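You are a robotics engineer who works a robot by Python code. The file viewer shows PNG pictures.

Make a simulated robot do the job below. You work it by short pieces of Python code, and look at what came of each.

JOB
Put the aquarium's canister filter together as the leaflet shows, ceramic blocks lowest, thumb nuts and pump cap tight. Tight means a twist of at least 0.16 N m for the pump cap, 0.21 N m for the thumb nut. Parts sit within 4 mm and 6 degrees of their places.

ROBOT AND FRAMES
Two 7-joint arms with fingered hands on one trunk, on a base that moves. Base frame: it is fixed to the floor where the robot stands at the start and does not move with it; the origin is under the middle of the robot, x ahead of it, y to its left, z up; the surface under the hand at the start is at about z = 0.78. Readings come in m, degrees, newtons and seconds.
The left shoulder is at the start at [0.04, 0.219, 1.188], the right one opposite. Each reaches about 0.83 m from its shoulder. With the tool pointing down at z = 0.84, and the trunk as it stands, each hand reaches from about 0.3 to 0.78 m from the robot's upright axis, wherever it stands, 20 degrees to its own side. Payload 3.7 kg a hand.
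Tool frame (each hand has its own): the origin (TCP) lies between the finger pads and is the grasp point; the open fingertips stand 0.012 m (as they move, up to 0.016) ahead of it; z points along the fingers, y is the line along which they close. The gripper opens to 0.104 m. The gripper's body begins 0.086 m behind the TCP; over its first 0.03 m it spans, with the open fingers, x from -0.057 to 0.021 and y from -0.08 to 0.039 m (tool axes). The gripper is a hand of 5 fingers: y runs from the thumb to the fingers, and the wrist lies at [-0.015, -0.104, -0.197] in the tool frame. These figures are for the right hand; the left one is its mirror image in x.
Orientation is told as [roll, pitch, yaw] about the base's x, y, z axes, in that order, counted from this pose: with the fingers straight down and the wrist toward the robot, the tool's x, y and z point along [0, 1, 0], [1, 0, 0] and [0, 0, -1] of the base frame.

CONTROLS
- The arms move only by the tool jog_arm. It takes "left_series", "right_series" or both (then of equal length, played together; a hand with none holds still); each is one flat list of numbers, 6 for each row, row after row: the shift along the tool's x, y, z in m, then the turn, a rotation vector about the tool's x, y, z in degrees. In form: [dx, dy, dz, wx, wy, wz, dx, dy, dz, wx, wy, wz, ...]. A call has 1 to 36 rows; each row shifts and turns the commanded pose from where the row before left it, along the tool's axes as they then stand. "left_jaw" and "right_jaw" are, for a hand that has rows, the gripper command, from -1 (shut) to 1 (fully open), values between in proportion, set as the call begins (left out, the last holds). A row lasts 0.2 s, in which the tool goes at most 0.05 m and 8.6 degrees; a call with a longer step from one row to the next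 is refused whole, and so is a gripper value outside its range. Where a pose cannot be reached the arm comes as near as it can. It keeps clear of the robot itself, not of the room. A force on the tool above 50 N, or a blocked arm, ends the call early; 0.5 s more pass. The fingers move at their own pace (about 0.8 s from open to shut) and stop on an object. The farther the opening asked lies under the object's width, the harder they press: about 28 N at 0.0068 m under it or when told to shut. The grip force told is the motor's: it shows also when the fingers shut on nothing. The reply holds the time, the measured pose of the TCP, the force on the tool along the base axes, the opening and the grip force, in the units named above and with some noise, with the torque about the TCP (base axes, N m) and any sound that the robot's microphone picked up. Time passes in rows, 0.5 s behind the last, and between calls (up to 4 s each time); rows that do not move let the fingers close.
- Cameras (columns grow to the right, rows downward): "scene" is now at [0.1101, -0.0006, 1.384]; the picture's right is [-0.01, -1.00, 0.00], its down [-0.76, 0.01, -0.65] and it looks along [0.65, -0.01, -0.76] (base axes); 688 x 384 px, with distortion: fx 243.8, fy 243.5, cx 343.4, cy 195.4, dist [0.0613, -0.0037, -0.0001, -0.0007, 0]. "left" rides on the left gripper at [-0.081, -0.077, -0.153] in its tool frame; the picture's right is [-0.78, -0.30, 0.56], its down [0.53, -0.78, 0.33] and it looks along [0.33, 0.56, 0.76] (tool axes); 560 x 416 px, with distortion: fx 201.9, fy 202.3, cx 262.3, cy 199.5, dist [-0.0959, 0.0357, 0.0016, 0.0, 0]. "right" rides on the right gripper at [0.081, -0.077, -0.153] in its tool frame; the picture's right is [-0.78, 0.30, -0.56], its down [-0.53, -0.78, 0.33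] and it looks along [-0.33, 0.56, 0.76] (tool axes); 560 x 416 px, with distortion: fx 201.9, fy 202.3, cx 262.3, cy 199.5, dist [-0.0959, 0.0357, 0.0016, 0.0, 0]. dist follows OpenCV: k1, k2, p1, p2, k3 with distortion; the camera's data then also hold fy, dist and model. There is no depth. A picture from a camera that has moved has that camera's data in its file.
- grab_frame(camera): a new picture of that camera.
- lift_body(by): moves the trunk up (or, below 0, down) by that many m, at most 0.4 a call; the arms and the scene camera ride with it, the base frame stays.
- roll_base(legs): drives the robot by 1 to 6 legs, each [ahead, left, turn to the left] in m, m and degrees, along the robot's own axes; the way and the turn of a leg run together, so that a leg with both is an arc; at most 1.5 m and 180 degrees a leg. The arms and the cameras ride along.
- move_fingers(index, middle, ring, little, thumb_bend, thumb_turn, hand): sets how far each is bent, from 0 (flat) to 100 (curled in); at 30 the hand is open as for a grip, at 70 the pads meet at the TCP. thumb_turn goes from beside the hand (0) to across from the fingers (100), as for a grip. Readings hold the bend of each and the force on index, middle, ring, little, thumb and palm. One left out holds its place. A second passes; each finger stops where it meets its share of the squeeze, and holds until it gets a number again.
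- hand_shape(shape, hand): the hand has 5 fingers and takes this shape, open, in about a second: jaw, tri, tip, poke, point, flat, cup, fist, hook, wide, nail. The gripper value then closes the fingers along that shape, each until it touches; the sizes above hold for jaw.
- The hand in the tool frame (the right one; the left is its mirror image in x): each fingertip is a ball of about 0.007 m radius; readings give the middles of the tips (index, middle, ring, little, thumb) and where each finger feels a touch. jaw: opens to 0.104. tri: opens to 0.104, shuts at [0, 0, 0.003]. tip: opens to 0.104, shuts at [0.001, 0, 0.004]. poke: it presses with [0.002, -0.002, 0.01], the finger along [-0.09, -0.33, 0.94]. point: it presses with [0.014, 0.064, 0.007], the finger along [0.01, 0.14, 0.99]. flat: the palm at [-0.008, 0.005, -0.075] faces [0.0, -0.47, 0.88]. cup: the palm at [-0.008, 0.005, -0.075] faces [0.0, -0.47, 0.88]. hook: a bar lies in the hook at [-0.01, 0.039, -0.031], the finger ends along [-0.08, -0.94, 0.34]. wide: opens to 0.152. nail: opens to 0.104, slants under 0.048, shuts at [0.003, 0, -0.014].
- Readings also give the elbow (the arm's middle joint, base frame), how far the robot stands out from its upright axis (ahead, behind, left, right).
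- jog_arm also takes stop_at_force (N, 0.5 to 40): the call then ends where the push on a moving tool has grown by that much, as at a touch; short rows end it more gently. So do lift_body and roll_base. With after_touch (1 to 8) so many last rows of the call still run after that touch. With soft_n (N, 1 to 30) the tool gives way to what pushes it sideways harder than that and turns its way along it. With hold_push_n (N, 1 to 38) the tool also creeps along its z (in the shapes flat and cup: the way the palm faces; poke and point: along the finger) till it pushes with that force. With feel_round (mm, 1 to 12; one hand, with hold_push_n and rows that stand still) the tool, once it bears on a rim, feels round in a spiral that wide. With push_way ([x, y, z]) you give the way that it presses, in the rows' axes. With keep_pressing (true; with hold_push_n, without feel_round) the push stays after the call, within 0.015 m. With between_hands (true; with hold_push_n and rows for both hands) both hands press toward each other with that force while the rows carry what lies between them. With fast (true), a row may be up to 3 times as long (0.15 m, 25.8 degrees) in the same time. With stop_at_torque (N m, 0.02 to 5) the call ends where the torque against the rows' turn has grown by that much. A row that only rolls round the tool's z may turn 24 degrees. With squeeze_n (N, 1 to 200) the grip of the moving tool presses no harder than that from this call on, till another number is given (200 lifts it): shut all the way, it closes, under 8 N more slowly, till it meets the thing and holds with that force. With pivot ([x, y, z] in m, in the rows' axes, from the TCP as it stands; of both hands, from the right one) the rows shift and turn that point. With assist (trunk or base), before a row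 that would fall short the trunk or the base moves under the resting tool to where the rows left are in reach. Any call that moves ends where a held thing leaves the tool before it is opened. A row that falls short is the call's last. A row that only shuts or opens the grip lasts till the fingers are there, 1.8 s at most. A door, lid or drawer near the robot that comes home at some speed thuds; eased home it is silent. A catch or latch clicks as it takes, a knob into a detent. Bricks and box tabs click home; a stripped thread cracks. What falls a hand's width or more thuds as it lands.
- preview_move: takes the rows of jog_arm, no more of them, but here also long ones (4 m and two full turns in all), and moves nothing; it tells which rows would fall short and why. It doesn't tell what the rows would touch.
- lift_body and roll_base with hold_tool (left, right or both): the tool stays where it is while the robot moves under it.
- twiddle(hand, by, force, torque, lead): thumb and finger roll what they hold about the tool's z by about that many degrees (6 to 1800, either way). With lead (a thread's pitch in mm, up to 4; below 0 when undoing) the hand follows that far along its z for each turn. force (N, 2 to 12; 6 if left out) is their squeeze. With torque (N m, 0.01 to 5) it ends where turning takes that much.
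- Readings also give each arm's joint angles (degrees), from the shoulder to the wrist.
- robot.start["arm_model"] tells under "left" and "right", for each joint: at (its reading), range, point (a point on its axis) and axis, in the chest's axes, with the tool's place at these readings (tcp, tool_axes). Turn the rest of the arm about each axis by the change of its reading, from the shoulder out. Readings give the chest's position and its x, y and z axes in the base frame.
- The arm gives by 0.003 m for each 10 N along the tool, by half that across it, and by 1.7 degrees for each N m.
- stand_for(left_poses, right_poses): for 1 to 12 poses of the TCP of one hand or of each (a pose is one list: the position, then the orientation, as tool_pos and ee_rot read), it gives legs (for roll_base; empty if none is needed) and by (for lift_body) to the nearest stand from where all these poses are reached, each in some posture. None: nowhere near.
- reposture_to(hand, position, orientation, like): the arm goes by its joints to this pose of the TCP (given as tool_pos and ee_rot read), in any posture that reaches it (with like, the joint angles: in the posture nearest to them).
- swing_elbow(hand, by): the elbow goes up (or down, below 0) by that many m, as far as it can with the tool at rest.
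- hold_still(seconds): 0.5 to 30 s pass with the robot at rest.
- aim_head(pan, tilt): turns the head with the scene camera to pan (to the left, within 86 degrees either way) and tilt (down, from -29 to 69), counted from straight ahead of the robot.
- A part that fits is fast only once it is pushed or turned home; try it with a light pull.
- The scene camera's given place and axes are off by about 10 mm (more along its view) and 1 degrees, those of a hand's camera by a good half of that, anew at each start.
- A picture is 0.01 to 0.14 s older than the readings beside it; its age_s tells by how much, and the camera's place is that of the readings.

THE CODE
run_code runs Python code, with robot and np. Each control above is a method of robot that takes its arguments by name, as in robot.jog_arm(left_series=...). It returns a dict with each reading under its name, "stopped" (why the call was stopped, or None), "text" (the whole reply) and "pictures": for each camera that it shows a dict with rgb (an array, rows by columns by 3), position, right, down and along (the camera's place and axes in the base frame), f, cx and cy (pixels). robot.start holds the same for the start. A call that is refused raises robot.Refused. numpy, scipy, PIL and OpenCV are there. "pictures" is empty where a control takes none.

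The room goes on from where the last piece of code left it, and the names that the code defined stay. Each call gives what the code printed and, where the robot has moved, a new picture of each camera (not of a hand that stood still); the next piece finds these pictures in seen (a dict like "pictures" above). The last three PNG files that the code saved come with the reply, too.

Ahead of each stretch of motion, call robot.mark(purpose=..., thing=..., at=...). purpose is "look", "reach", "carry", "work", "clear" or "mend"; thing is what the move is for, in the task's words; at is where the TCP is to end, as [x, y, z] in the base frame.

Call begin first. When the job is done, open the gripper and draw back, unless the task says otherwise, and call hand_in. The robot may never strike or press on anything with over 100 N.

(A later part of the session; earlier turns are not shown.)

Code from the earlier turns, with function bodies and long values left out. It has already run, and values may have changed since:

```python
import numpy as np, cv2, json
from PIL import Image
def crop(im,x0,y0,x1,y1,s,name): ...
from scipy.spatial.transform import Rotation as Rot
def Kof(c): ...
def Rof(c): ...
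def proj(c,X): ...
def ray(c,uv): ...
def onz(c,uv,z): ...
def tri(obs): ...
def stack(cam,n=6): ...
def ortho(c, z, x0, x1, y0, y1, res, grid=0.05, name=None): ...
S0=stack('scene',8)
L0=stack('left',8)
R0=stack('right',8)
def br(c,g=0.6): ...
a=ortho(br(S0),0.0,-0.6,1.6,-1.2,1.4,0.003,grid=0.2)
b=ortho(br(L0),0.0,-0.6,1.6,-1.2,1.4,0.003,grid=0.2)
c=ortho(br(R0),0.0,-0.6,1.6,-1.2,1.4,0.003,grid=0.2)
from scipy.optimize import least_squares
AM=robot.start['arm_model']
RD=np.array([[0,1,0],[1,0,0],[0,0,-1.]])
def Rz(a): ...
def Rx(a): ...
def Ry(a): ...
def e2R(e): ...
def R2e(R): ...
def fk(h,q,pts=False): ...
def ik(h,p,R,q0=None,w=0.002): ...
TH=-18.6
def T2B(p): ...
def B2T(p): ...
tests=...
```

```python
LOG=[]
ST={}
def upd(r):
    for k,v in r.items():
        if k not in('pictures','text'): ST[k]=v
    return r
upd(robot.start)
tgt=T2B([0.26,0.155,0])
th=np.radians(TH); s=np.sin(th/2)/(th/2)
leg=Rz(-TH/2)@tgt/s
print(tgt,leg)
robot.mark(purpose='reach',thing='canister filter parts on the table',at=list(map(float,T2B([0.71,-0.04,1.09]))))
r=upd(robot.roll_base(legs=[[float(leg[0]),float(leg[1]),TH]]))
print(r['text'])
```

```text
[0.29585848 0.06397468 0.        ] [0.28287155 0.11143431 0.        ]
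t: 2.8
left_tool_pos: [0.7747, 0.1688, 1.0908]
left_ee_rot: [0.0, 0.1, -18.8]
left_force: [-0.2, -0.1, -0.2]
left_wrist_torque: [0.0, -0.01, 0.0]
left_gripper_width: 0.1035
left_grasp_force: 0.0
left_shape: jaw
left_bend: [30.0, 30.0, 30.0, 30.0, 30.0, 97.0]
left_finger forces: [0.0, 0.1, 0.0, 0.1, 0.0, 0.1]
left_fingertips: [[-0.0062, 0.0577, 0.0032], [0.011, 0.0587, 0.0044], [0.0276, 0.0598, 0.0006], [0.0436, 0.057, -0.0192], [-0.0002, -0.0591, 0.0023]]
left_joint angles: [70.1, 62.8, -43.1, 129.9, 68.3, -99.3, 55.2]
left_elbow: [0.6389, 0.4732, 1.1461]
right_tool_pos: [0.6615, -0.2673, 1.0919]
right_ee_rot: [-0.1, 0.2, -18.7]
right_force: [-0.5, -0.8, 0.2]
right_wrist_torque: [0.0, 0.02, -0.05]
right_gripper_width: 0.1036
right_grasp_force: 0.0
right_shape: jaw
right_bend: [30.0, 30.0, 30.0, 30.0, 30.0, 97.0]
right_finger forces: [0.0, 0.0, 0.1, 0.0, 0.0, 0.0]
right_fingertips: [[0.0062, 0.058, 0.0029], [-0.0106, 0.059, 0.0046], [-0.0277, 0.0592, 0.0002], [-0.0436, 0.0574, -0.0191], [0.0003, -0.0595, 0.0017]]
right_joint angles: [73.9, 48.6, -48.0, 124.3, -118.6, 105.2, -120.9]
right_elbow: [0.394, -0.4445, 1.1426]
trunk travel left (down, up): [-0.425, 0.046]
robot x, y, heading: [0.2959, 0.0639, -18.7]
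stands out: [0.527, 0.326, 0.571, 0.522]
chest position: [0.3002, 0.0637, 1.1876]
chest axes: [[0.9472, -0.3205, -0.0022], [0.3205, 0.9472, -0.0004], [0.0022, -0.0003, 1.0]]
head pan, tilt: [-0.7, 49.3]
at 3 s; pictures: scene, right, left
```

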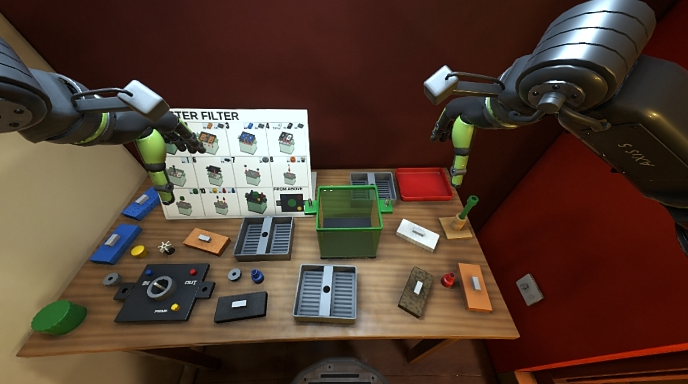

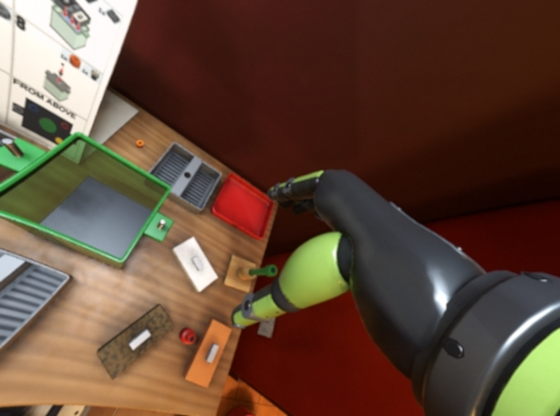

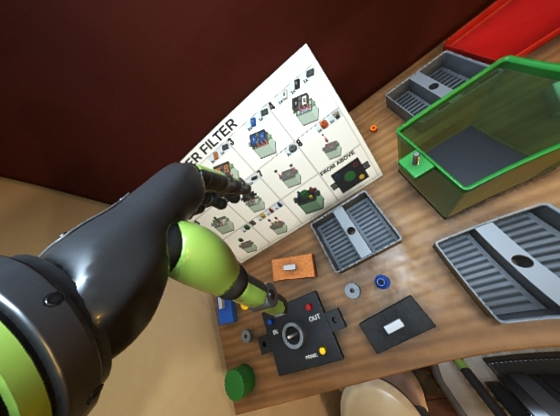

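```python
S1=stack('scene',10);L1=stack('left',10);R1=stack('right',10)
for c in (S1,L1,R1): print({a:b for a,b in c.items() if a!='rgb'})
crop(S1['rgb'],20,100,280,360,5,'a.png')
crop(S1['rgb'],270,150,530,350,5,'b.png')
crop(L1['rgb'],190,35,400,270,5,'c.png')
```

```text
{'position': array([0.4016, 0.0279, 1.384 ]), 'right': array([-3.319e-01, -9.433e-01,  4.000e-04]), 'down': array([-0.7167,  0.2519, -0.6503]), 'along': array([ 0.6133, -0.2161, -0.7597]), 'f': 243.8, 'cx': 343.4, 'cy': 195.4, 'fy': 243.5, 'dist': array([ 0.0613, -0.0037, -0.0001, -0.0007,  0.    ]), 'model': 'radial', 'age_s': 0.04}
{'position': array([0.6774, 0.1161, 1.2433]), 'right': array([-0.5308, -0.6399, -0.5557]), 'down': array([-0.5665,  0.7555, -0.329 ]), 'along': array([ 0.6304,  0.1402, -0.7635]), 'f': 201.9, 'cx': 262.3, 'cy': 199.5, 'fy': 202.3, 'dist': array([-0.0959,  0.0357,  0.0016,  0.    ,  0.    ]), 'model': 'radial', 'age_s': 0.041}
{'position': array([ 0.6159, -0.1649,  1.2448]), 'right': array([ 0.0338, -0.8304,  0.5562]), 'down': array([-0.9082, -0.2579, -0.3297]), 'along': array([ 0.4173, -0.4939, -0.7628]), 'f': 201.9, 'cx': 262.3, 'cy': 199.5, 'fy': 202.3, 'dist': array([-0.0959,  0.0357,  0.0016,  0.    ,  0.    ]), 'model': 'radial', 'age_s': 0.044}
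at 3 s; pictures: a.png, b.png, c.png
```

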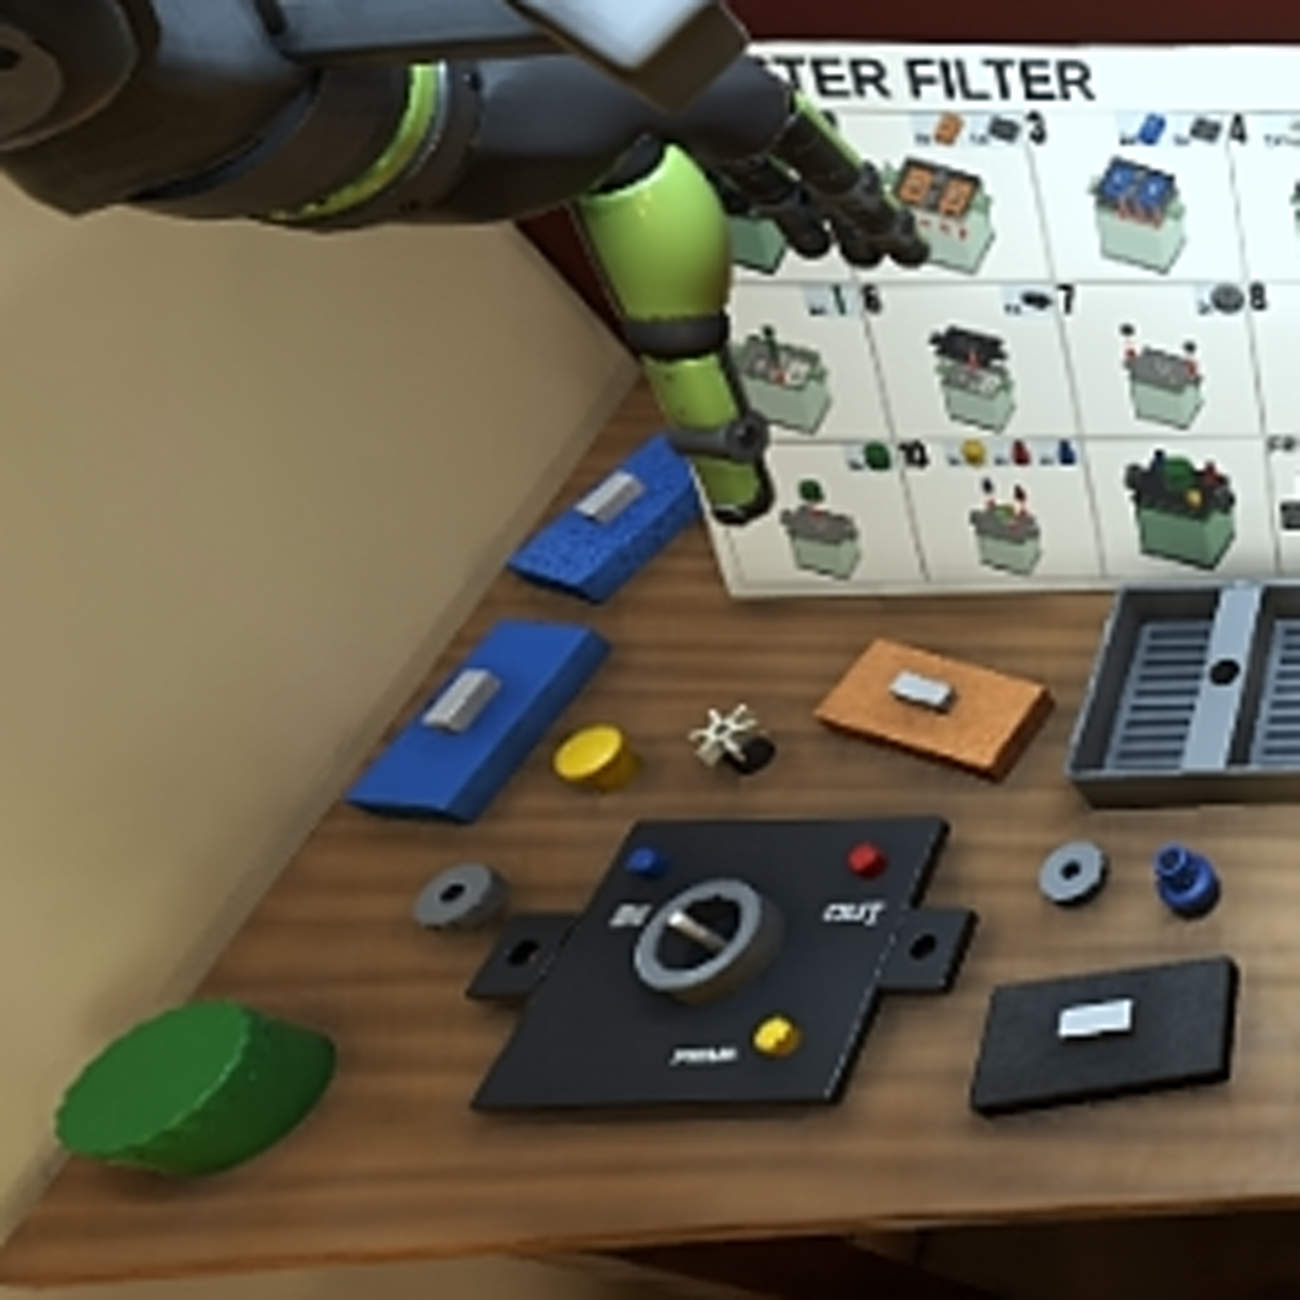

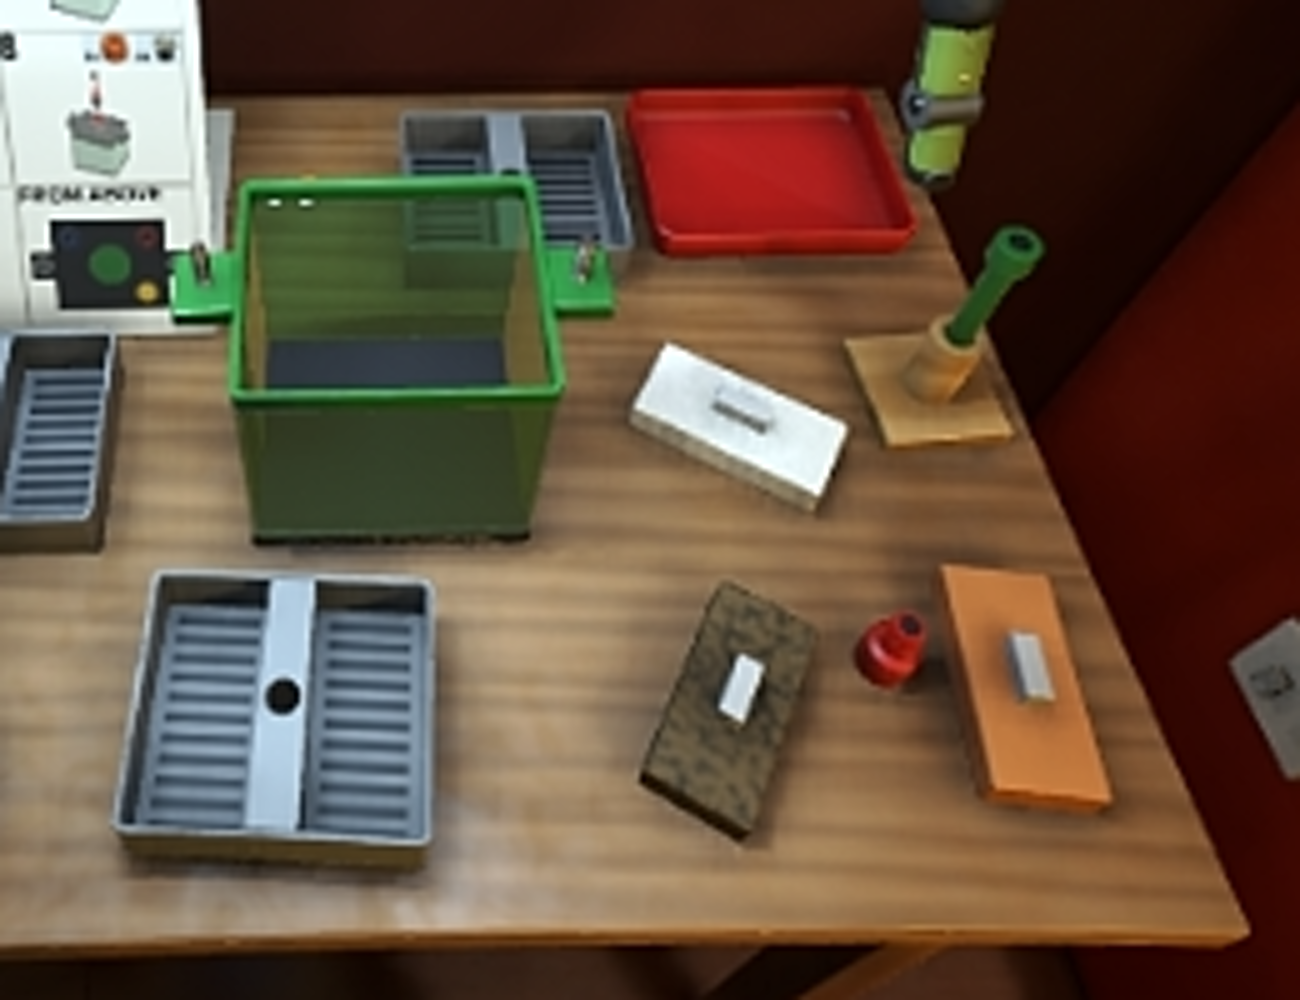

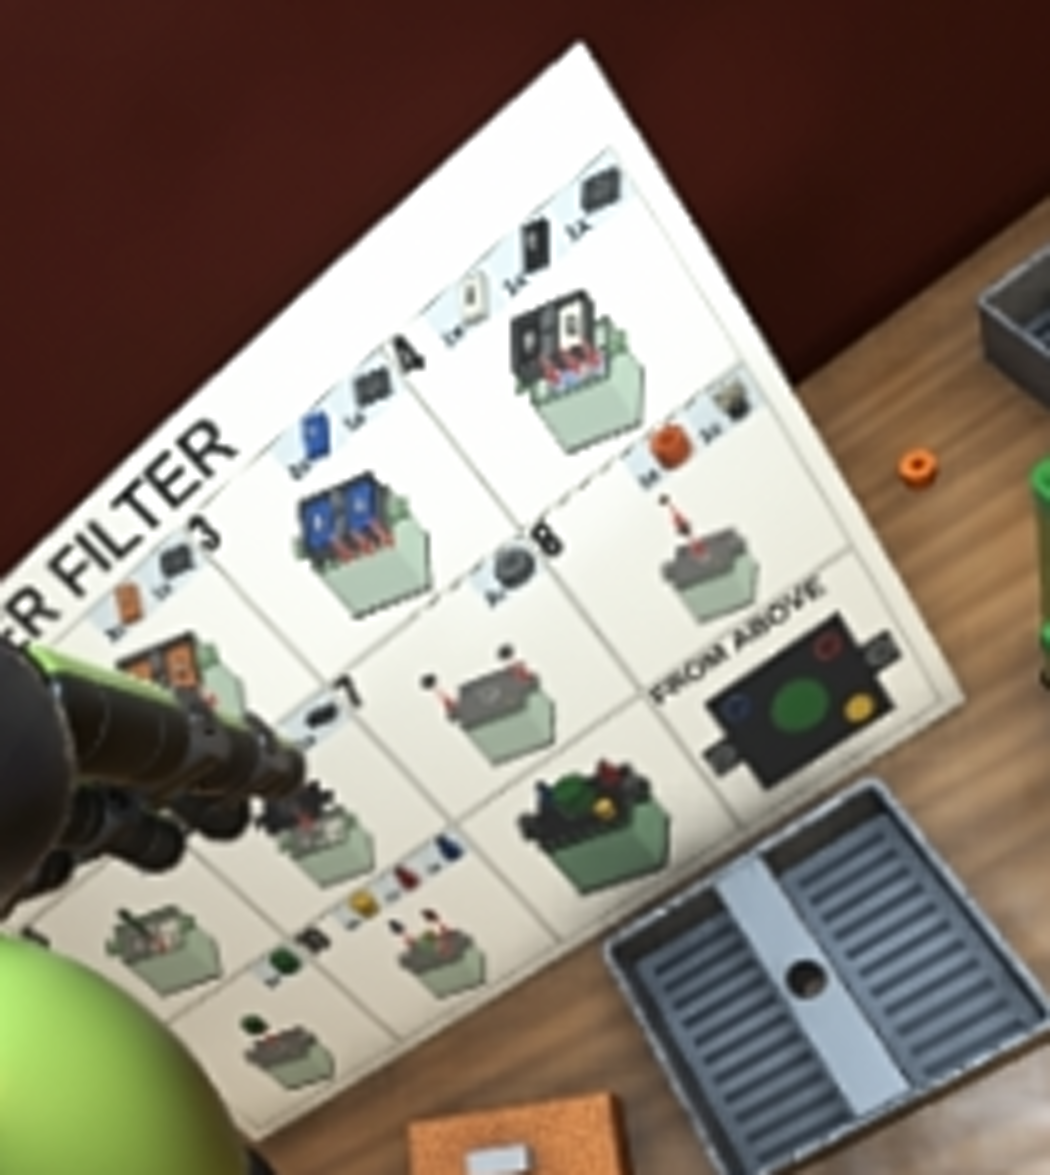

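```python
for i in range(3):
    g=robot.grab_frame(camera='left'); c=g['pictures']['left']; print(c['position'],c['along'],c['right'],g['text'],g['taken'])
p=robot.preview_move(left_series=[0,0,0.05,0,0,0]); print(p)
def camtool(c,h):
    # nominal tool pose from camera pose
    return c
for c,h,r_ in ((L0,'left',robot.start),(R0,'right',robot.start),(L1,'left',r),(R1,'right',r)):
    Rt=e2R(r_[h+'_ee_rot']); print(h,Rt.T@(c['position']-r_[h+'_tool_pos']),np.round(Rof(c)@Rt,4).tolist())
crop(L1['rgb'],300,105,350,165,18,'a.png')
crop(L0['rgb'],295,10,335,62,20,'b.png')
crop(S1['rgb'],275,150,315,190,24,'c.png')
```

```text
[0.6774 0.1161 1.2433] [ 0.6304  0.1402 -0.7635] [-0.5308 -0.6399 -0.5557] taken 
[0.6774 0.1161 1.2433] [ 0.6304  0.1402 -0.7635] [-0.5308 -0.6399 -0.5557] taken 
[0.6774 0.1161 1.2433] [ 0.6304  0.1402 -0.7635] [-0.5308 -0.6399 -0.5557] taken 
{'stopped': None, 'text': 'every row is in reach\nleft fingertips at the last pose, as now bent (base frame): [[0.828, 0.144, 1.038], [0.834, 0.16, 1.037], [0.841, 0.176, 1.041], [0.843, 0.191, 1.06], [0.719, 0.188, 1.039]]', 'every row is in reach': '', 'left fingertips at the last pose, as now bent (base frame)': [[0.828, 0.144, 1.038], [0.834, 0.16, 1.037], [0.841, 0.176, 1.041], [0.843, 0.191, 1.06], [0.719, 0.188, 1.039]], 'pictures': {}}
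left [-0.0828     -0.07606587 -0.15226747] [[-0.7758, -0.2961, 0.5571], [0.5351, -0.7766, 0.3324], [0.3343, 0.556, 0.761]]
right [ 0.08126671 -0.07697416 -0.15233224] [[-0.7743, 0.2964, -0.559], [-0.5373, -0.7747, 0.3335], [-0.3342, 0.5586, 0.7591]]
left [-0.08124487 -0.07539162 -0.15236865] [[-0.7768, -0.2952, 0.5562], [0.5327, -0.7792, 0.3304], [0.3359, 0.5529, 0.7626]]
right [ 0.08210786 -0.07655682 -0.15277723] [[-0.7767, 0.2963, -0.5559], [-0.5349, -0.7764, 0.3334], [-0.3328, 0.5563, 0.7615]]
at 3 s; pictures: scene, a.png, b.png, c.png
```

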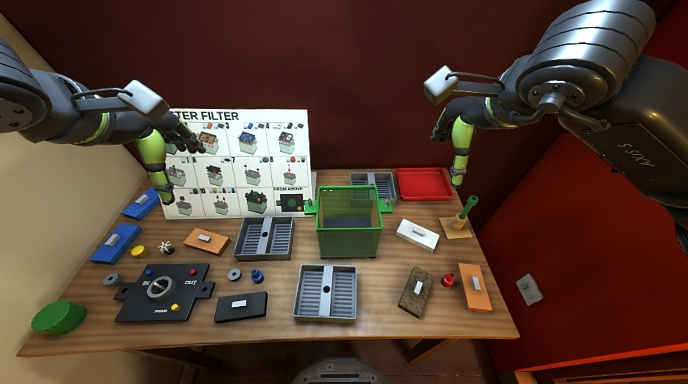

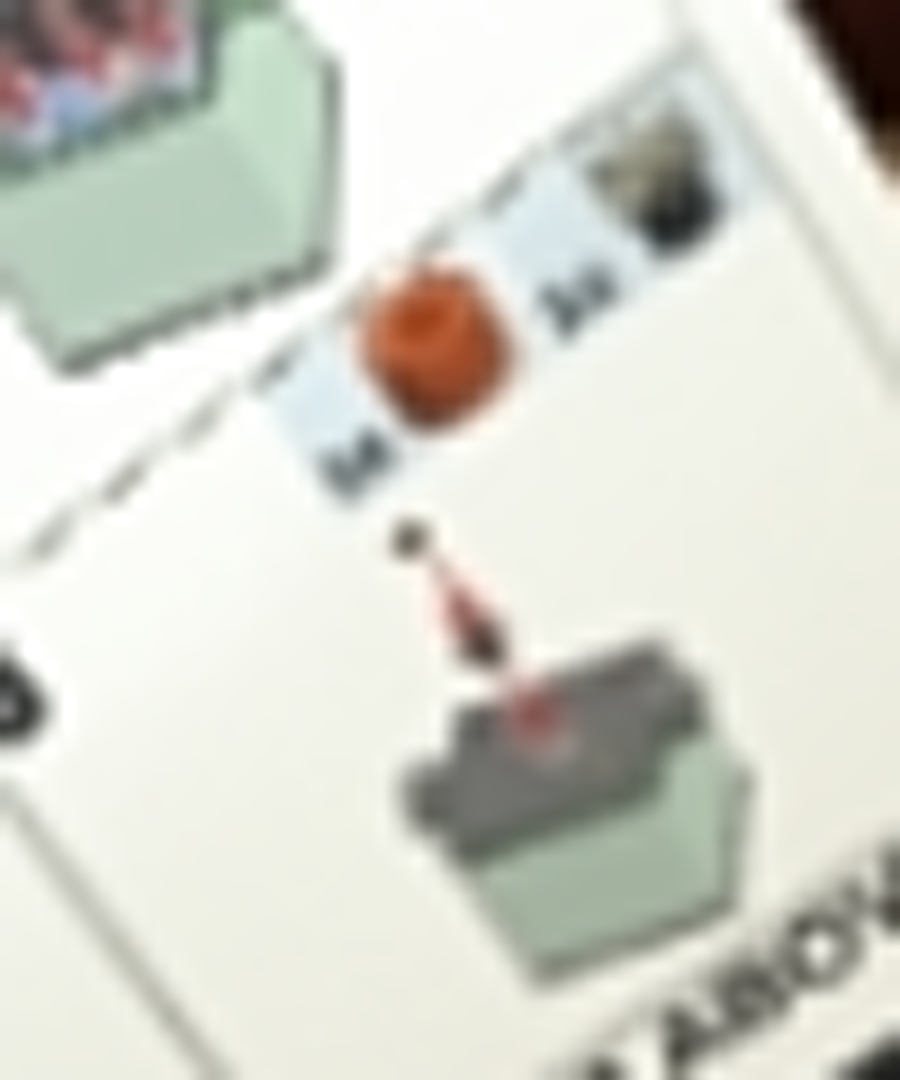

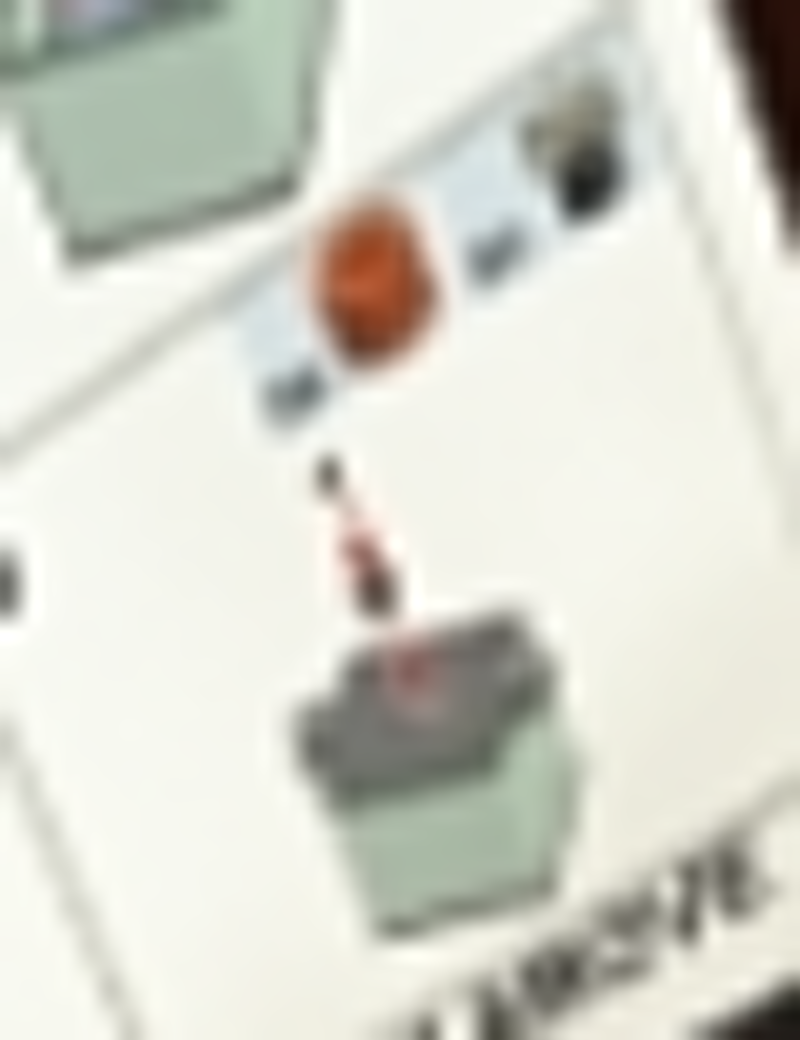

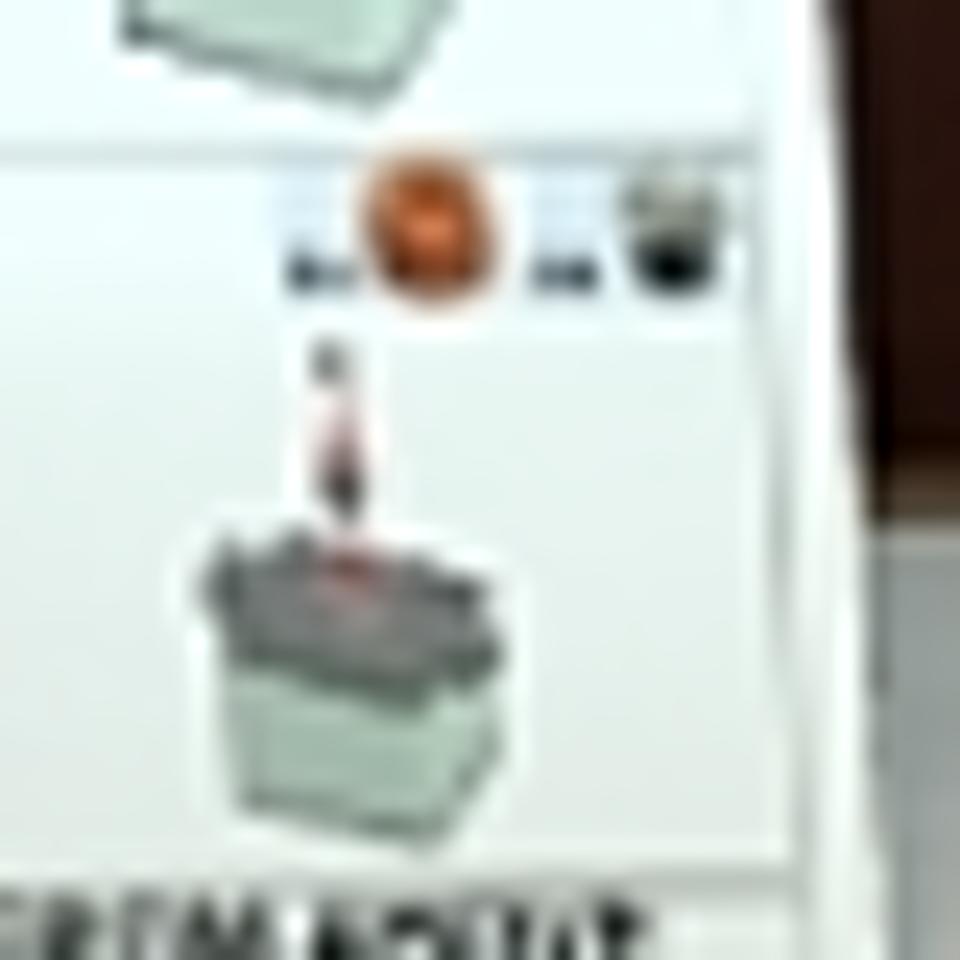

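```python
# work frame T: square to the table
RTB=Rz(TH)
VIEWS={}
def addview(name,cam,c):
    d=dict(c); d['cam']=cam; d['p0']=RTB.T@np.array(c['position']); d['R0']=Rof(c)@RTB
    d['gray']=cv2.cvtColor(d['rgb'],cv2.COLOR_RGB2GRAY).astype(np.float32)
    d['dl']=np.zeros(6); VIEWS[name]=d; return V(name)
MOUNT={k:np.zeros(6) for k in('scene','left','right')}
def V(name,m=None,dl=None):
    d=VIEWS[name]; m=MOUNT[d['cam']] if m is None else m; dl=d['dl'] if dl is None else dl
    e=m+dl
    R=Rot.from_rotvec(np.radians(e[3:])).as_matrix()@d['R0']
    o=dict(d); o['position']=d['p0']+d['R0'].T@e[:3]/1000; o['right'],o['down'],o['along']=R; o['R']=R
    return o
def Rof(c):
    if 'R' in c: return c['R']
    R=np.array([c['right'],c['down'],c['along']],float)
    u,s,vt=np.linalg.svd(R); return u@vt
for n,cam,c in(('S0','scene',S0),('L0','left',L0),('R0','right',R0),('S1','scene',S1),('L1','left',L1),('R1','right',R1)): addview(n,cam,c)
def o2uv(c,col,row): return proj(c,[1.05-row/1000,0.7-col/1000,0.78])[0]
def za(X,Y): return np.array([20+(X+.5)/5-.5,100+(Y+.5)/5-.5])
def zb(X,Y): return np.array([270+(X+.5)/5-.5,150+(Y+.5)/5-.5])
def zc(X,Y): return np.array([190+(X+.5)/5-.5,35+(Y+.5)/5-.5])
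OBS={
'bA':dict(S0=o2uv(S0,704,409),L0=o2uv(L0,727,412),R0=o2uv(R0,703,438),S1=zb(283,696),L1=(521,262)),
'bB':dict(S0=o2uv(S0,582,197),L0=o2uv(L0,599,199),R0=o2uv(R0,577,231),S1=za(1225,670),L1=zc(803,980)),
'bC':dict(L0=o2uv(L0,978,117),L1=(433,76),R1=(187,174.5)),
'nutR':dict(S0=o2uv(S0,495,301),L0=o2uv(L0,504,301),R0=o2uv(R0,499,328),S1=za(1071,869),L1=(352,291)),
'lidR':dict(S0=o2uv(S0,427,317),L0=o2uv(L0,436,319),R0=o2uv(R0,431,343),S1=za(923,946),L1=(336,319)),
'ysp':dict(S0=o2uv(S0,365,328),L0=o2uv(L0,376,334),S1=za(772,1033),L1=(322,351)),
'yk':dict(S0=o2uv(S0,262,136),L0=o2uv(L0,270,143),S1=za(590,753)),
'nutL':dict(S0=o2uv(S0,217,208),S1=za(453,893),L1=(245,336)),
'hblack':dict(S0=o2uv(S0,502,373),L0=o2uv(L0,518,377),R0=o2uv(R0,499,402),S1=za(1095,1016),L1=(393,326)),
'hor1':dict(S0=o2uv(S0,423,153),L0=o2uv(L0,435,156),R0=o2uv(R0,419,186),S1=za(921,686),L1=zc(497,1160)),
'hdirty':dict(S0=o2uv(S0,919,482),R0=o2uv(R0,922,507),S1=zb(742,688),R1=(140,340)),
'hor2':dict(S0=o2uv(S0,1058,519),R0=o2uv(R0,1063,541),S1=zb(1033,662),R1=(213,353)),
'tube':dict(S0=o2uv(S0,1228,217),R0=o2uv(R0,1229,278),S1=zb(1020,241),R1=(272,270.5)),
'bush':dict(S0=o2uv(S0,820,100),R0=o2uv(R0,820,130),L1=zc(917,465),R1=(139.5,143)),
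'lTR':dict(S0=(363.3,60),S1=(306.5,109.5),L1=zc(581,41),R0=(277,33)),
'lBR':dict(L0=(352.7,78.7),L1=zc(964,703)),
'lBL':dict(S0=(249,130.3),L0=(239,138.7),S1=za(731,598)),
}
PTS={}
from scipy.sparse import lil_matrix
def BA(sig=0.4,verbose=True,extra=None):
    names=[k for k in OBS if len(OBS[k])>=2]; vn=list(VIEWS); cams=list(MOUNT)
    for k in names:
        if k not in PTS: PTS[k]=tri([(V(v),np.array(uv,float)) for v,uv in OBS[k].items()])[0]
    x0=np.r_[np.concatenate([MOUNT[c] for c in cams]),np.concatenate([VIEWS[v]['dl'] for v in vn]),np.concatenate([PTS[k]*1000 for k in names])]
    o1=18;o2=18+6*len(vn)
    byv={v:([i for i,k in enumerate(names) if v in OBS[k]],np.array([OBS[k][v] for k in names if v in OBS[k]],float)) for v in vn}
    msig=np.r_[[8,8,10,.8,.8,.8],[4,4,5,.5,.5,.5]*2]; dsig=np.tile([.6,.6,.6,.08,.08,.08],len(vn))
    def f(x):
        X=x[o2:].reshape(-1,3)/1000; out=[]
        for j,v in enumerate(vn):
            idx,uv=byv[v]
            if not idx: continue
            ci=cams.index(VIEWS[v]['cam'])
            e=((proj(V(v,x[6*ci:6*ci+6],x[o1+6*j:o1+6*j+6]),X[idx])-uv)/sig).ravel()
            out.append(np.sign(e)*np.sqrt(4*np.log1p(e*e/4)))
        out+= [x[:18]/msig,x[o1:o2]/dsig]
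        return np.concatenate(out)
    n=len(f(x0)); Sp=lil_matrix((n,len(x0)),dtype=int); r0=0
    for j,v in enumerate(vn):
        ci=cams.index(VIEWS[v]['cam'])
        for i in byv[v][0]:
            Sp[r0:r0+2,6*ci:6*ci+6]=1;Sp[r0:r0+2,o1+6*j:o1+6*j+6]=1;Sp[r0:r0+2,o2+3*i:o2+3*i+3]=1;r0+=2
    for i in range(o2): Sp[r0+i,i]=1
    from scipy.optimize._numdiff import approx_derivative,group_columns
    Sp=Sp.tocsr(); g=group_columns(Sp)
    jac=lambda x: approx_derivative(f,x,method='2-point',abs_step=1e-4,sparsity=(Sp,g)).toarray()
    x=x0.copy(); lam=1e-4; fx=f(x)
    for it in range(40):
        J=jac(x); H=J.T@J; gr=J.T@fx
        while True:
            dx=-np.linalg.solve(H+lam*np.diag(np.diag(H))+1e-9*np.eye(len(x)),gr); fn=f(x+dx)
            if fn@fn<=fx@fx or lam>1e3: break
            lam*=5
        done=fx@fx-fn@fn<1e-2; x=x+dx; fx=fn; lam=max(lam/10,1e-9)
        if done: break
    C=np.linalg.inv(H+1e-9*np.eye(len(x))); sd=np.sqrt(np.diag(C))
    for i,c in enumerate(cams):
        MOUNT[c]=x[6*i:6*i+6]
        print(c,np.round(MOUNT[c],2),'+-',np.round(sd[6*i:6*i+6],2))
    for j,v in enumerate(vn): VIEWS[v]['dl']=x[o1+6*j:o1+6*j+6]
    for i,k in enumerate(names):
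        PTS[k]=x[o2+3*i:o2+3*i+3]/1000
        if verbose and not k.startswith('_'): print(k,np.round(PTS[k],4),np.round(sd[o2+3*i:o2+3*i+3],1),{v:np.round(proj(V(v),PTS[k])[0]-uv,1).tolist() for v,uv in OBS[k].items()})
    print('rms',np.sqrt(np.mean(fx[:r0]**2))*sig,'n',r0//2)
BA(0.5)
```

```text
scene [ 9.33 -5.53  0.74  0.81  0.44  0.39] +- [3.39 3.42 3.38 0.22 0.28 0.28]
left [ 3.12  1.56 -1.82  0.57 -0.13 -0.45] +- [3.23 3.07 3.39 0.23 0.32 0.24]
right [-2.66 -6.06 -0.12 -0.25 -0.36 -0.14] +- [2.83 2.7  3.13 0.26 0.28 0.27]
bA [0.571  0.1845 0.8195] [2.9 3.6 4.1] {'S0': [-0.1, -0.1], 'L0': [0.1, 0.5], 'R0': [-0.3, -0.2], 'S1': [-0.0, -0.0], 'L1': [0.1, -0.5]}
bB [0.7159 0.3547 0.8198] [3.6 4.3 4.3] {'S0': [-0.2, 0.0], 'L0': [-0.0, -0.0], 'R0': [0.2, 0.0], 'S1': [-0.2, 0.2], 'L1': [0.1, -0.1]}
bC [0.8905 0.056  0.8195] [3.7 3.3 5.3] {'L0': [0.1, -0.1], 'L1': [-0.1, 10.3], 'R1': [-0.0, 0.1]}
nutR [0.6173 0.4119 0.8003] [3.5 4.6 4.2] {'S0': [0.1, 0.0], 'L0': [0.6, 0.1], 'R0': [-0.3, -0.3], 'S1': [0.1, 0.1], 'L1': [-0.1, -0.3]}
lidR [0.5829 0.4689 0.7995] [3.7 5.  4.3] {'S0': [0.3, -0.1], 'L0': [0.2, -0.1], 'R0': [-0.0, 0.1], 'S1': [0.2, -0.1], 'L1': [-1.8, 0.6]}
ysp [0.5429 0.5114 0.813 ] [3.8 5.  4.3] {'S0': [-0.1, -0.1], 'L0': [0.0, 0.0], 'S1': [0.0, -0.0], 'L1': [0.0, -0.0]}
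yk [0.6779 0.6582 0.8128] [5.6 7.4 6.5] {'S0': [-0.0, 0.2], 'L0': [0.1, -0.2], 'S1': [-0.1, -0.0]}
nutL [0.614  0.6921 0.7995] [4.5 6.5 5.4] {'S0': [0.2, 0.0], 'S1': [-0.2, 0.0], 'L1': [0.1, -0.1]}
hblack [0.5448 0.3752 0.8155] [3.4 4.4 4. ] {'S0': [-0.0, -0.3], 'L0': [-0.2, 0.2], 'R0': [0.4, 0.0], 'S1': [-0.0, 0.2], 'L1': [0.0, 0.2]}
hor1 [0.7108 0.5101 0.8159] [4.  5.2 4.5] {'S0': [-0.2, -0.2], 'L0': [-0.3, -0.1], 'R0': [-0.1, 0.1], 'S1': [0.2, 0.1], 'L1': [0.0, -0.1]}
hdirty [ 0.5772 -0.0275  0.8138] [2.7 2.9 4.4] {'S0': [0.1, 0.1], 'R0': [-0.2, 0.0], 'S1': [0.3, -0.2], 'R1': [-0.2, -0.1]}
hor2 [ 0.5905 -0.1635  0.8115] [2.6 2.6 4.9] {'S0': [0.3, -0.1], 'R0': [0.1, -0.0], 'S1': [-0.1, 0.2], 'R1': [-0.2, -0.1]}
tube [ 0.7541 -0.171   0.9209] [2.8 2.7 4.6] {'S0': [-0.4, 0.0], 'R0': [0.1, 0.1], 'S1': [-0.1, 0.2], 'R1': [0.4, -0.0]}
bush [0.9087 0.1833 0.7917] [3.9 3.8 4.8] {'S0': [-0.1, -0.0], 'R0': [0.1, -0.1], 'L1': [0.0, 0.1], 'R1': [0.1, 0.0]}
lTR [0.9462 0.2375 1.0465] [4.5 3.4 3.9] {'S0': [0.0, 0.3], 'S1': [0.0, -0.6], 'L1': [0.1, 0.0], 'R0': [-0.2, -0.0]}
lBR [0.7938 0.237  0.7902] [4.  4.  5.6] {'L0': [-0.1, 0.1], 'L1': [0.1, -0.1]}
lBL [0.783  0.6499 0.7936] [6.8 7.8 7.1] {'S0': [0.2, 0.0], 'L0': [-0.3, 0.0], 'S1': [0.1, 0.1]}
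rms 0.27285666827996663 n 68
at 3 s; pictures: none, as the robot has not moved
```

```python
del OBS['bC']['L1']; del OBS['lidR']['L1']
def mos(views,z,u0,u1,v0,v1,res,grid=0.02,name='a.png',cols=3,g=0.8):
    ims=[]
    for v in views:
        im=ortho(br(V(v),g),z,u0,u1,v0,v1,res,grid=grid); cv2.putText(im,v+' z=%.3f'%z,(40,im.shape[0]-8),0,0.5,(255,0,255),2); ims.append(im)
    while len(ims)%cols and len(ims)>cols: ims.append(np.zeros_like(ims[0]))
    im=np.vstack([np.hstack(ims[i:i+cols]) for i in range(0,len(ims),cols)])
    if name: Image.fromarray(im).save(name)
    return im
# canister rim corners
pts={'FL':dict(S1=zb(238,397),L1=(466,188),R1=(-3,207)),'FR':dict(S1=zb(559,391),R1=(121,262),S0=(160+(941+.5)/4-.5,30+(496+.5)/4-.5)),
'BL':dict(S1=zb(244,186),L1=(399,130),R1=(78,134),S0=(160+(788+.5)/4-.5,30+(368+.5)/4-.5)),'BR':dict(S1=zb(529,181),L1=(505,57),R1=(169,188),S0=(160+(965+.5)/4-.5,30+(397+.5)/4-.5))}
for k,o in pts.items(): print(k,tri([(V(v),np.array(uv,float)) for v,uv in o.items()]))
mos(['S1','L1','R1','S0','L0','R0'],0.912,0.62,0.84,0.0,0.26,0.0005,name='a.png')
mos(['S1','L1','R1','S0','L0','R0'],0.8195,0.48,0.67,0.09,0.28,0.0004,name='b.png')
```

```text
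FL (array([0.66605117, 0.19919937, 0.92058142]), [array([1.7, 0.2]), array([-2.2,  0.1]), array([-4.7, -0.7])])
FR (array([0.66366165, 0.06006348, 0.93022919]), [array([ 0.7, -0.2]), array([ 0.1, -0.2]), array([-0.5,  0.1])])
BL (array([0.78295436, 0.2053528 , 0.9310414 ]), [array([0.6, 0.2]), array([-1.4,  0.9]), array([-1. ,  0.5]), array([ 0.4, -0.5])])
BR (array([0.78722328, 0.06364829, 0.93039612]), [array([ 0.1, -0.1]), array([-0.2,  1.3]), array([ 0.4, -0.1]), array([ 0. , -0.3])])
at 3 s; pictures: a.png, b.png
```

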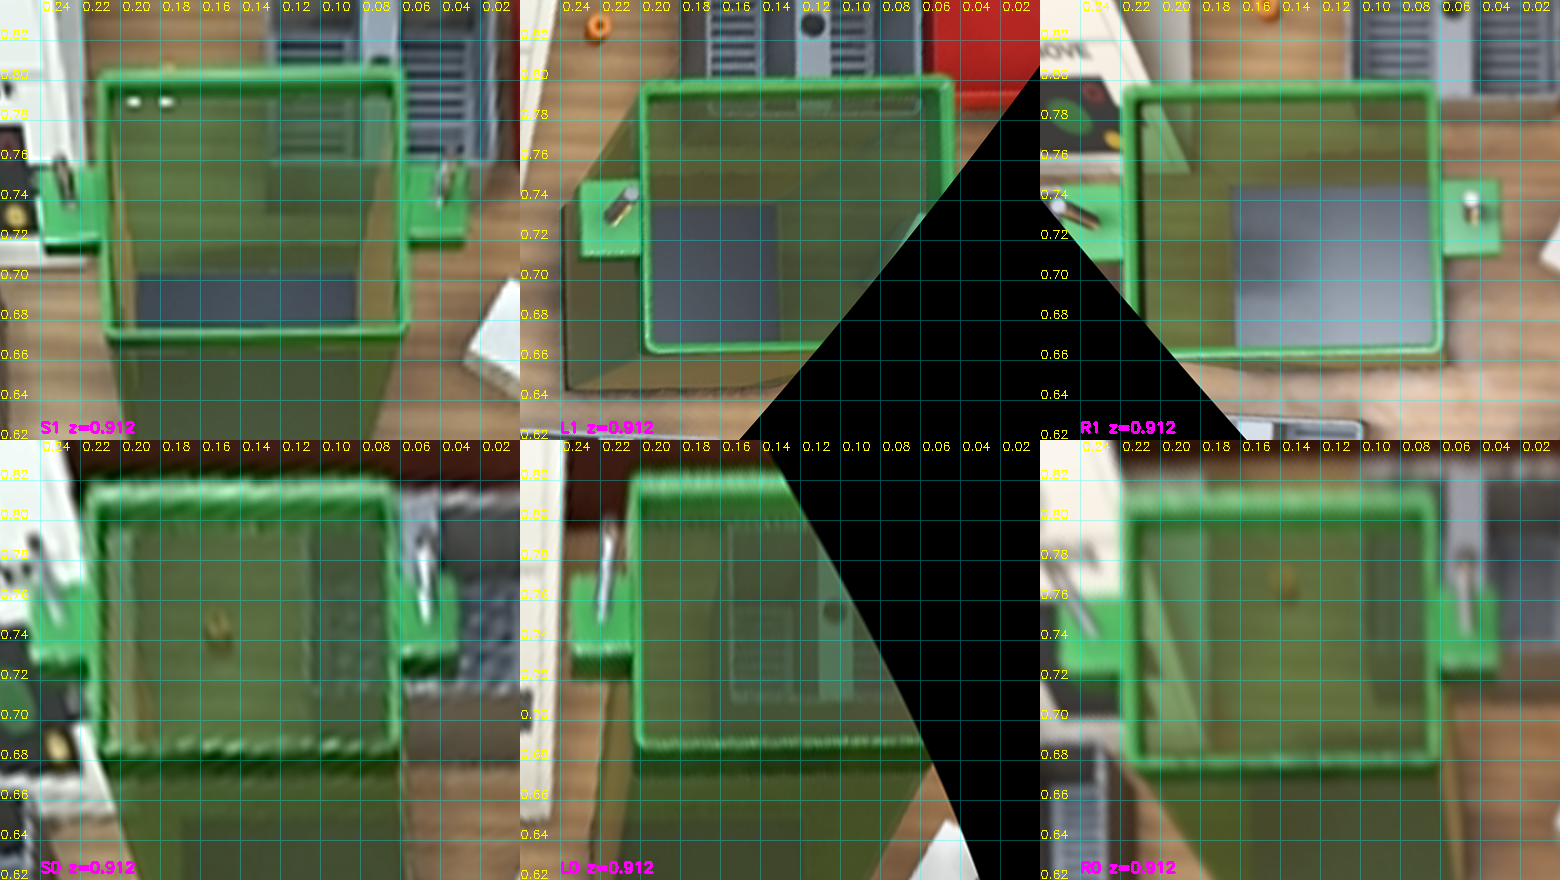

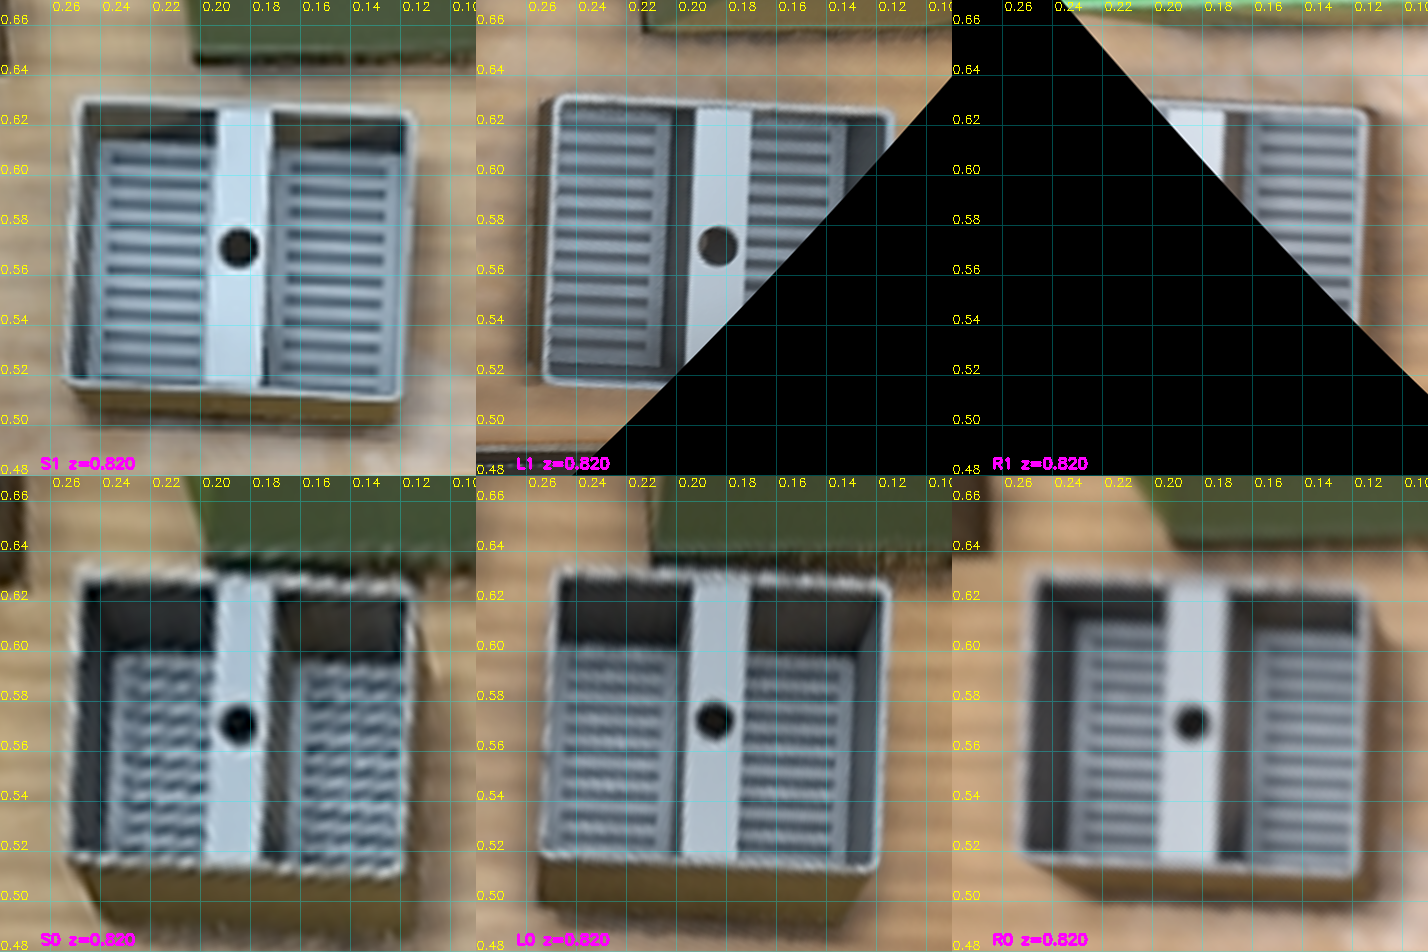

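```python
from scipy.ndimage import map_coordinates,gaussian_filter1d
def rect(L,W,z,cut=0.004,x0=0,y0=0):
    a,b=L/2,W/2
    S=[[[-a+cut,b,z],[a-cut,b,z]],[[a,b-cut,z],[a,-b+cut,z]],[[a-cut,-b,z],[-a+cut,-b,z]],[[-a,-b+cut,z],[-a,b-cut,z]]]
    return [np.array(s)+[x0,y0,0] for s in S]
def circ(r,z,x0=0,y0=0,n=24,a0=0,a1=360):
    t=np.radians(np.linspace(a0,a1,n+1)); P=np.c_[x0+r*np.cos(t),y0+r*np.sin(t),np.full(n+1,z)]
    return [P[i:i+2] for i in range(n)]
def place(segs,x,y,z,yaw,rx=0,ry=0):
    R=Rz(yaw)@Ry(ry)@Rx(rx); return [s@R.T+[x,y,z] for s in segs]
def draw(c,segs,pad=12,s=None,size=520,pts=None,g=0.75,label=None,box=None):
    P=np.concatenate([np.linspace(a,b,6) for a,b in segs]); uv=proj(c,P); H,W=c['rgb'].shape[:2]
    if box is None:
        ok=uv[:,0]>-1e3
        if not ok.any(): return np.zeros((size,size,3),np.uint8)
        lo=np.clip(uv[ok].min(0),0,[W,H]);hi=np.clip(uv[ok].max(0),0,[W,H]); m=(lo+hi)/2; h=(hi-lo).max()/2+pad
    else: m=np.array(box[:2],float);h=box[2]
    s=size/(2*h); M=np.array([[s,0,-(m[0]-h)*s],[0,s,-(m[1]-h)*s]])
    im=cv2.warpAffine((255*(c['rgb']/255.)**g).astype(np.uint8),M,(size,size),flags=cv2.INTER_CUBIC)
    ov=im.copy()
    q=(uv@M[:,:2].T+M[:,2]).reshape(-1,6,2)
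    for l in q:
        if np.abs(l).max()<5000: cv2.polylines(ov,[np.round(l*16).astype(np.int32)],False,(255,0,255),1,cv2.LINE_AA,4)
    im=cv2.addWeighted(ov,0.75,im,0.25,0)
    if pts is not None and len(pts):
        for p in np.array(pts)@M[:,:2].T+M[:,2]: cv2.circle(im,tuple(np.round(p).astype(int).tolist()),1,(0,255,255),-1)
    cv2.putText(im,(label or '')+' o=(%.1f,%.1f) s=%.2f'%(m[0]-h,m[1]-h,s),(4,14),0,0.45,(255,255,0),1)
    return im
def sheet(ims,name,cols=3):
    ims=list(ims)
    while len(ims)%cols and len(ims)>cols: ims.append(np.zeros_like(ims[0]))
    Image.fromarray(np.vstack([np.hstack(ims[i:i+cols]) for i in range(0,len(ims),cols)])).save(name)
def samples(segs,cnt):
    P=[];D=[]
    for (a,b),n in zip(segs,cnt):
        t=(np.arange(n)+.5)/n; P.append(a+np.outer(t,b-a)); D.append(np.tile((b-a)/np.linalg.norm(b-a),(n,1)))
    return np.concatenate(P),np.concatenate(D)
def find_edges(c,P,D,rng,mode,thr=4):
    # mode per point: 0 any edge, +1 brighter toward right-hand side(inside for rect/outside...), 2 bright ridge
    uv=proj(c,P); t=proj(c,P+D*0.001)-uv; t/=np.linalg.norm(t,axis=1,keepdims=True)+1e-12; n=np.c_[-t[:,1],t[:,0]]
    ss=np.arange(-rng-2,rng+2.01,0.25); H,W=c['rgb'].shape[:2]
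    img=c.get('feat'); img=(255*(c['rgb']/255.)**0.8) if img is None else img
    prof=0
    for o in(-0.7,0,0.7):
        Q=uv[:,None,:]+ss[None,:,None]*n[:,None,:]+o*t[:,None,:]
        prof=prof+np.stack([map_coordinates(img[...,k],[Q[...,1],Q[...,0]],order=3,mode='nearest') for k in range(img.shape[2])],-1)/3
    g=gaussian_filter1d(prof,2.0,axis=1,order=1)*4; g2=-gaussian_filter1d(prof.mean(-1),3.0,axis=1,order=2)*16
    mode=np.array(mode)[:,None]
    sc=np.where(mode==0,np.linalg.norm(g,axis=-1)/np.sqrt(img.shape[2]),np.where(mode==2,g2,g.mean(-1)*mode))
    w=sc*np.exp(-(ss/(1.5*rng))**2)[None]; w[:,np.abs(ss)>rng]=-1
    loc=np.zeros_like(w,bool); loc[:,1:-1]=(sc[:,1:-1]>=sc[:,:-2])&(sc[:,1:-1]>=sc[:,2:]); w[~loc]=-1
    i=np.clip(w.argmax(1),1,len(ss)-2); k=np.arange(len(P))
    a,b,cc=sc[k,i-1],sc[k,i],sc[k,i+1]; off=ss[i]+0.25*np.clip(0.5*(a-cc)/(a-2*b+cc-1e-9),-1,1)
    ok=(w[k,i]>0)&(b>thr)&(uv[:,0]>2)&(uv[:,0]<W-3)&(uv[:,1]>2)&(uv[:,1]<H-3)
    if c.get('mask') is not None:
        ok&=~c['mask'][np.clip(np.round(uv[:,1]).astype(int),0,H-1),np.clip(np.round(uv[:,0]).astype(int),0,W-1)]
    return uv+off[:,None]*n,n,ok
def efit(model,par,free,views,rngs=(2.5,1.5,1.2),step=0.004,name=None,prior=None,thr=4,size=520,quiet=False,show=None):
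    par=dict(par); views=[(v,V(v)) if isinstance(v,str) else v for v in views]
    def M(p):
        o=model(p); return o if isinstance(o,tuple) else (o,[0]*len(o))
    segs,md=M(par); cnt=[max(1,int(np.linalg.norm(b-a)/step)) for a,b in segs]; mode=np.repeat(md,cnt)
    ang=lambda k: k in('yaw','rx','ry')
    sc=np.array([1. if ang(k) else 1000. for k in free]); p0=np.array([par[k] for k in free])*sc
    psig=np.array([(prior or {}).get(k,30.) for k in free])
    for rng in rngs:
        P,D=samples(M(par)[0],cnt); E=[find_edges(c,P,D,rng,mode,thr) for _,c in views]
        def f(x):
            p=dict(par); p.update(zip(free,x/sc)); P,_=samples(M(p)[0],cnt)
            return np.concatenate([(((proj(c,P)-q)*n).sum(1))[ok] for (_,c),(q,n,ok) in zip(views,E)]+[(x-p0)/psig])
        s=least_squares(f,np.array([par[k] for k in free])*sc,loss='cauchy',f_scale=0.4,diff_step=None,x_scale=1.0)
        par.update(zip(free,s.x/sc))
    sd=np.sqrt(np.diag(np.linalg.pinv(s.jac.T@s.jac)))*0.6
    if not quiet: print({k:(round(par[k],2 if ang(k) else 4),round(float(e),2)) for k,e in zip(free,sd)},'med',round(float(np.median(np.abs(s.fun))),2),'n',len(s.fun))
    ims=[draw(c,(show or (lambda p:M(p)[0]))(par),pts=q[ok],label=v,size=size) for (v,c),(q,n,ok) in zip(views,E)]
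    if name: sheet(ims,name)
    efit.ims=ims
    return {k:float(v) for k,v in par.items()}
np.set_printoptions(suppress=True,linewidth=160,legacy='1.25')
mos(['S1','L1'],0.802,0.47,0.92,0.28,0.82,0.00065,name='a.png',grid=0.05)
mos(['S1','R1'],0.802,0.47,0.97,-0.24,0.22,0.0006,name='b.png',grid=0.05)
```

```text
at 3 s; pictures: a.png, b.png
```

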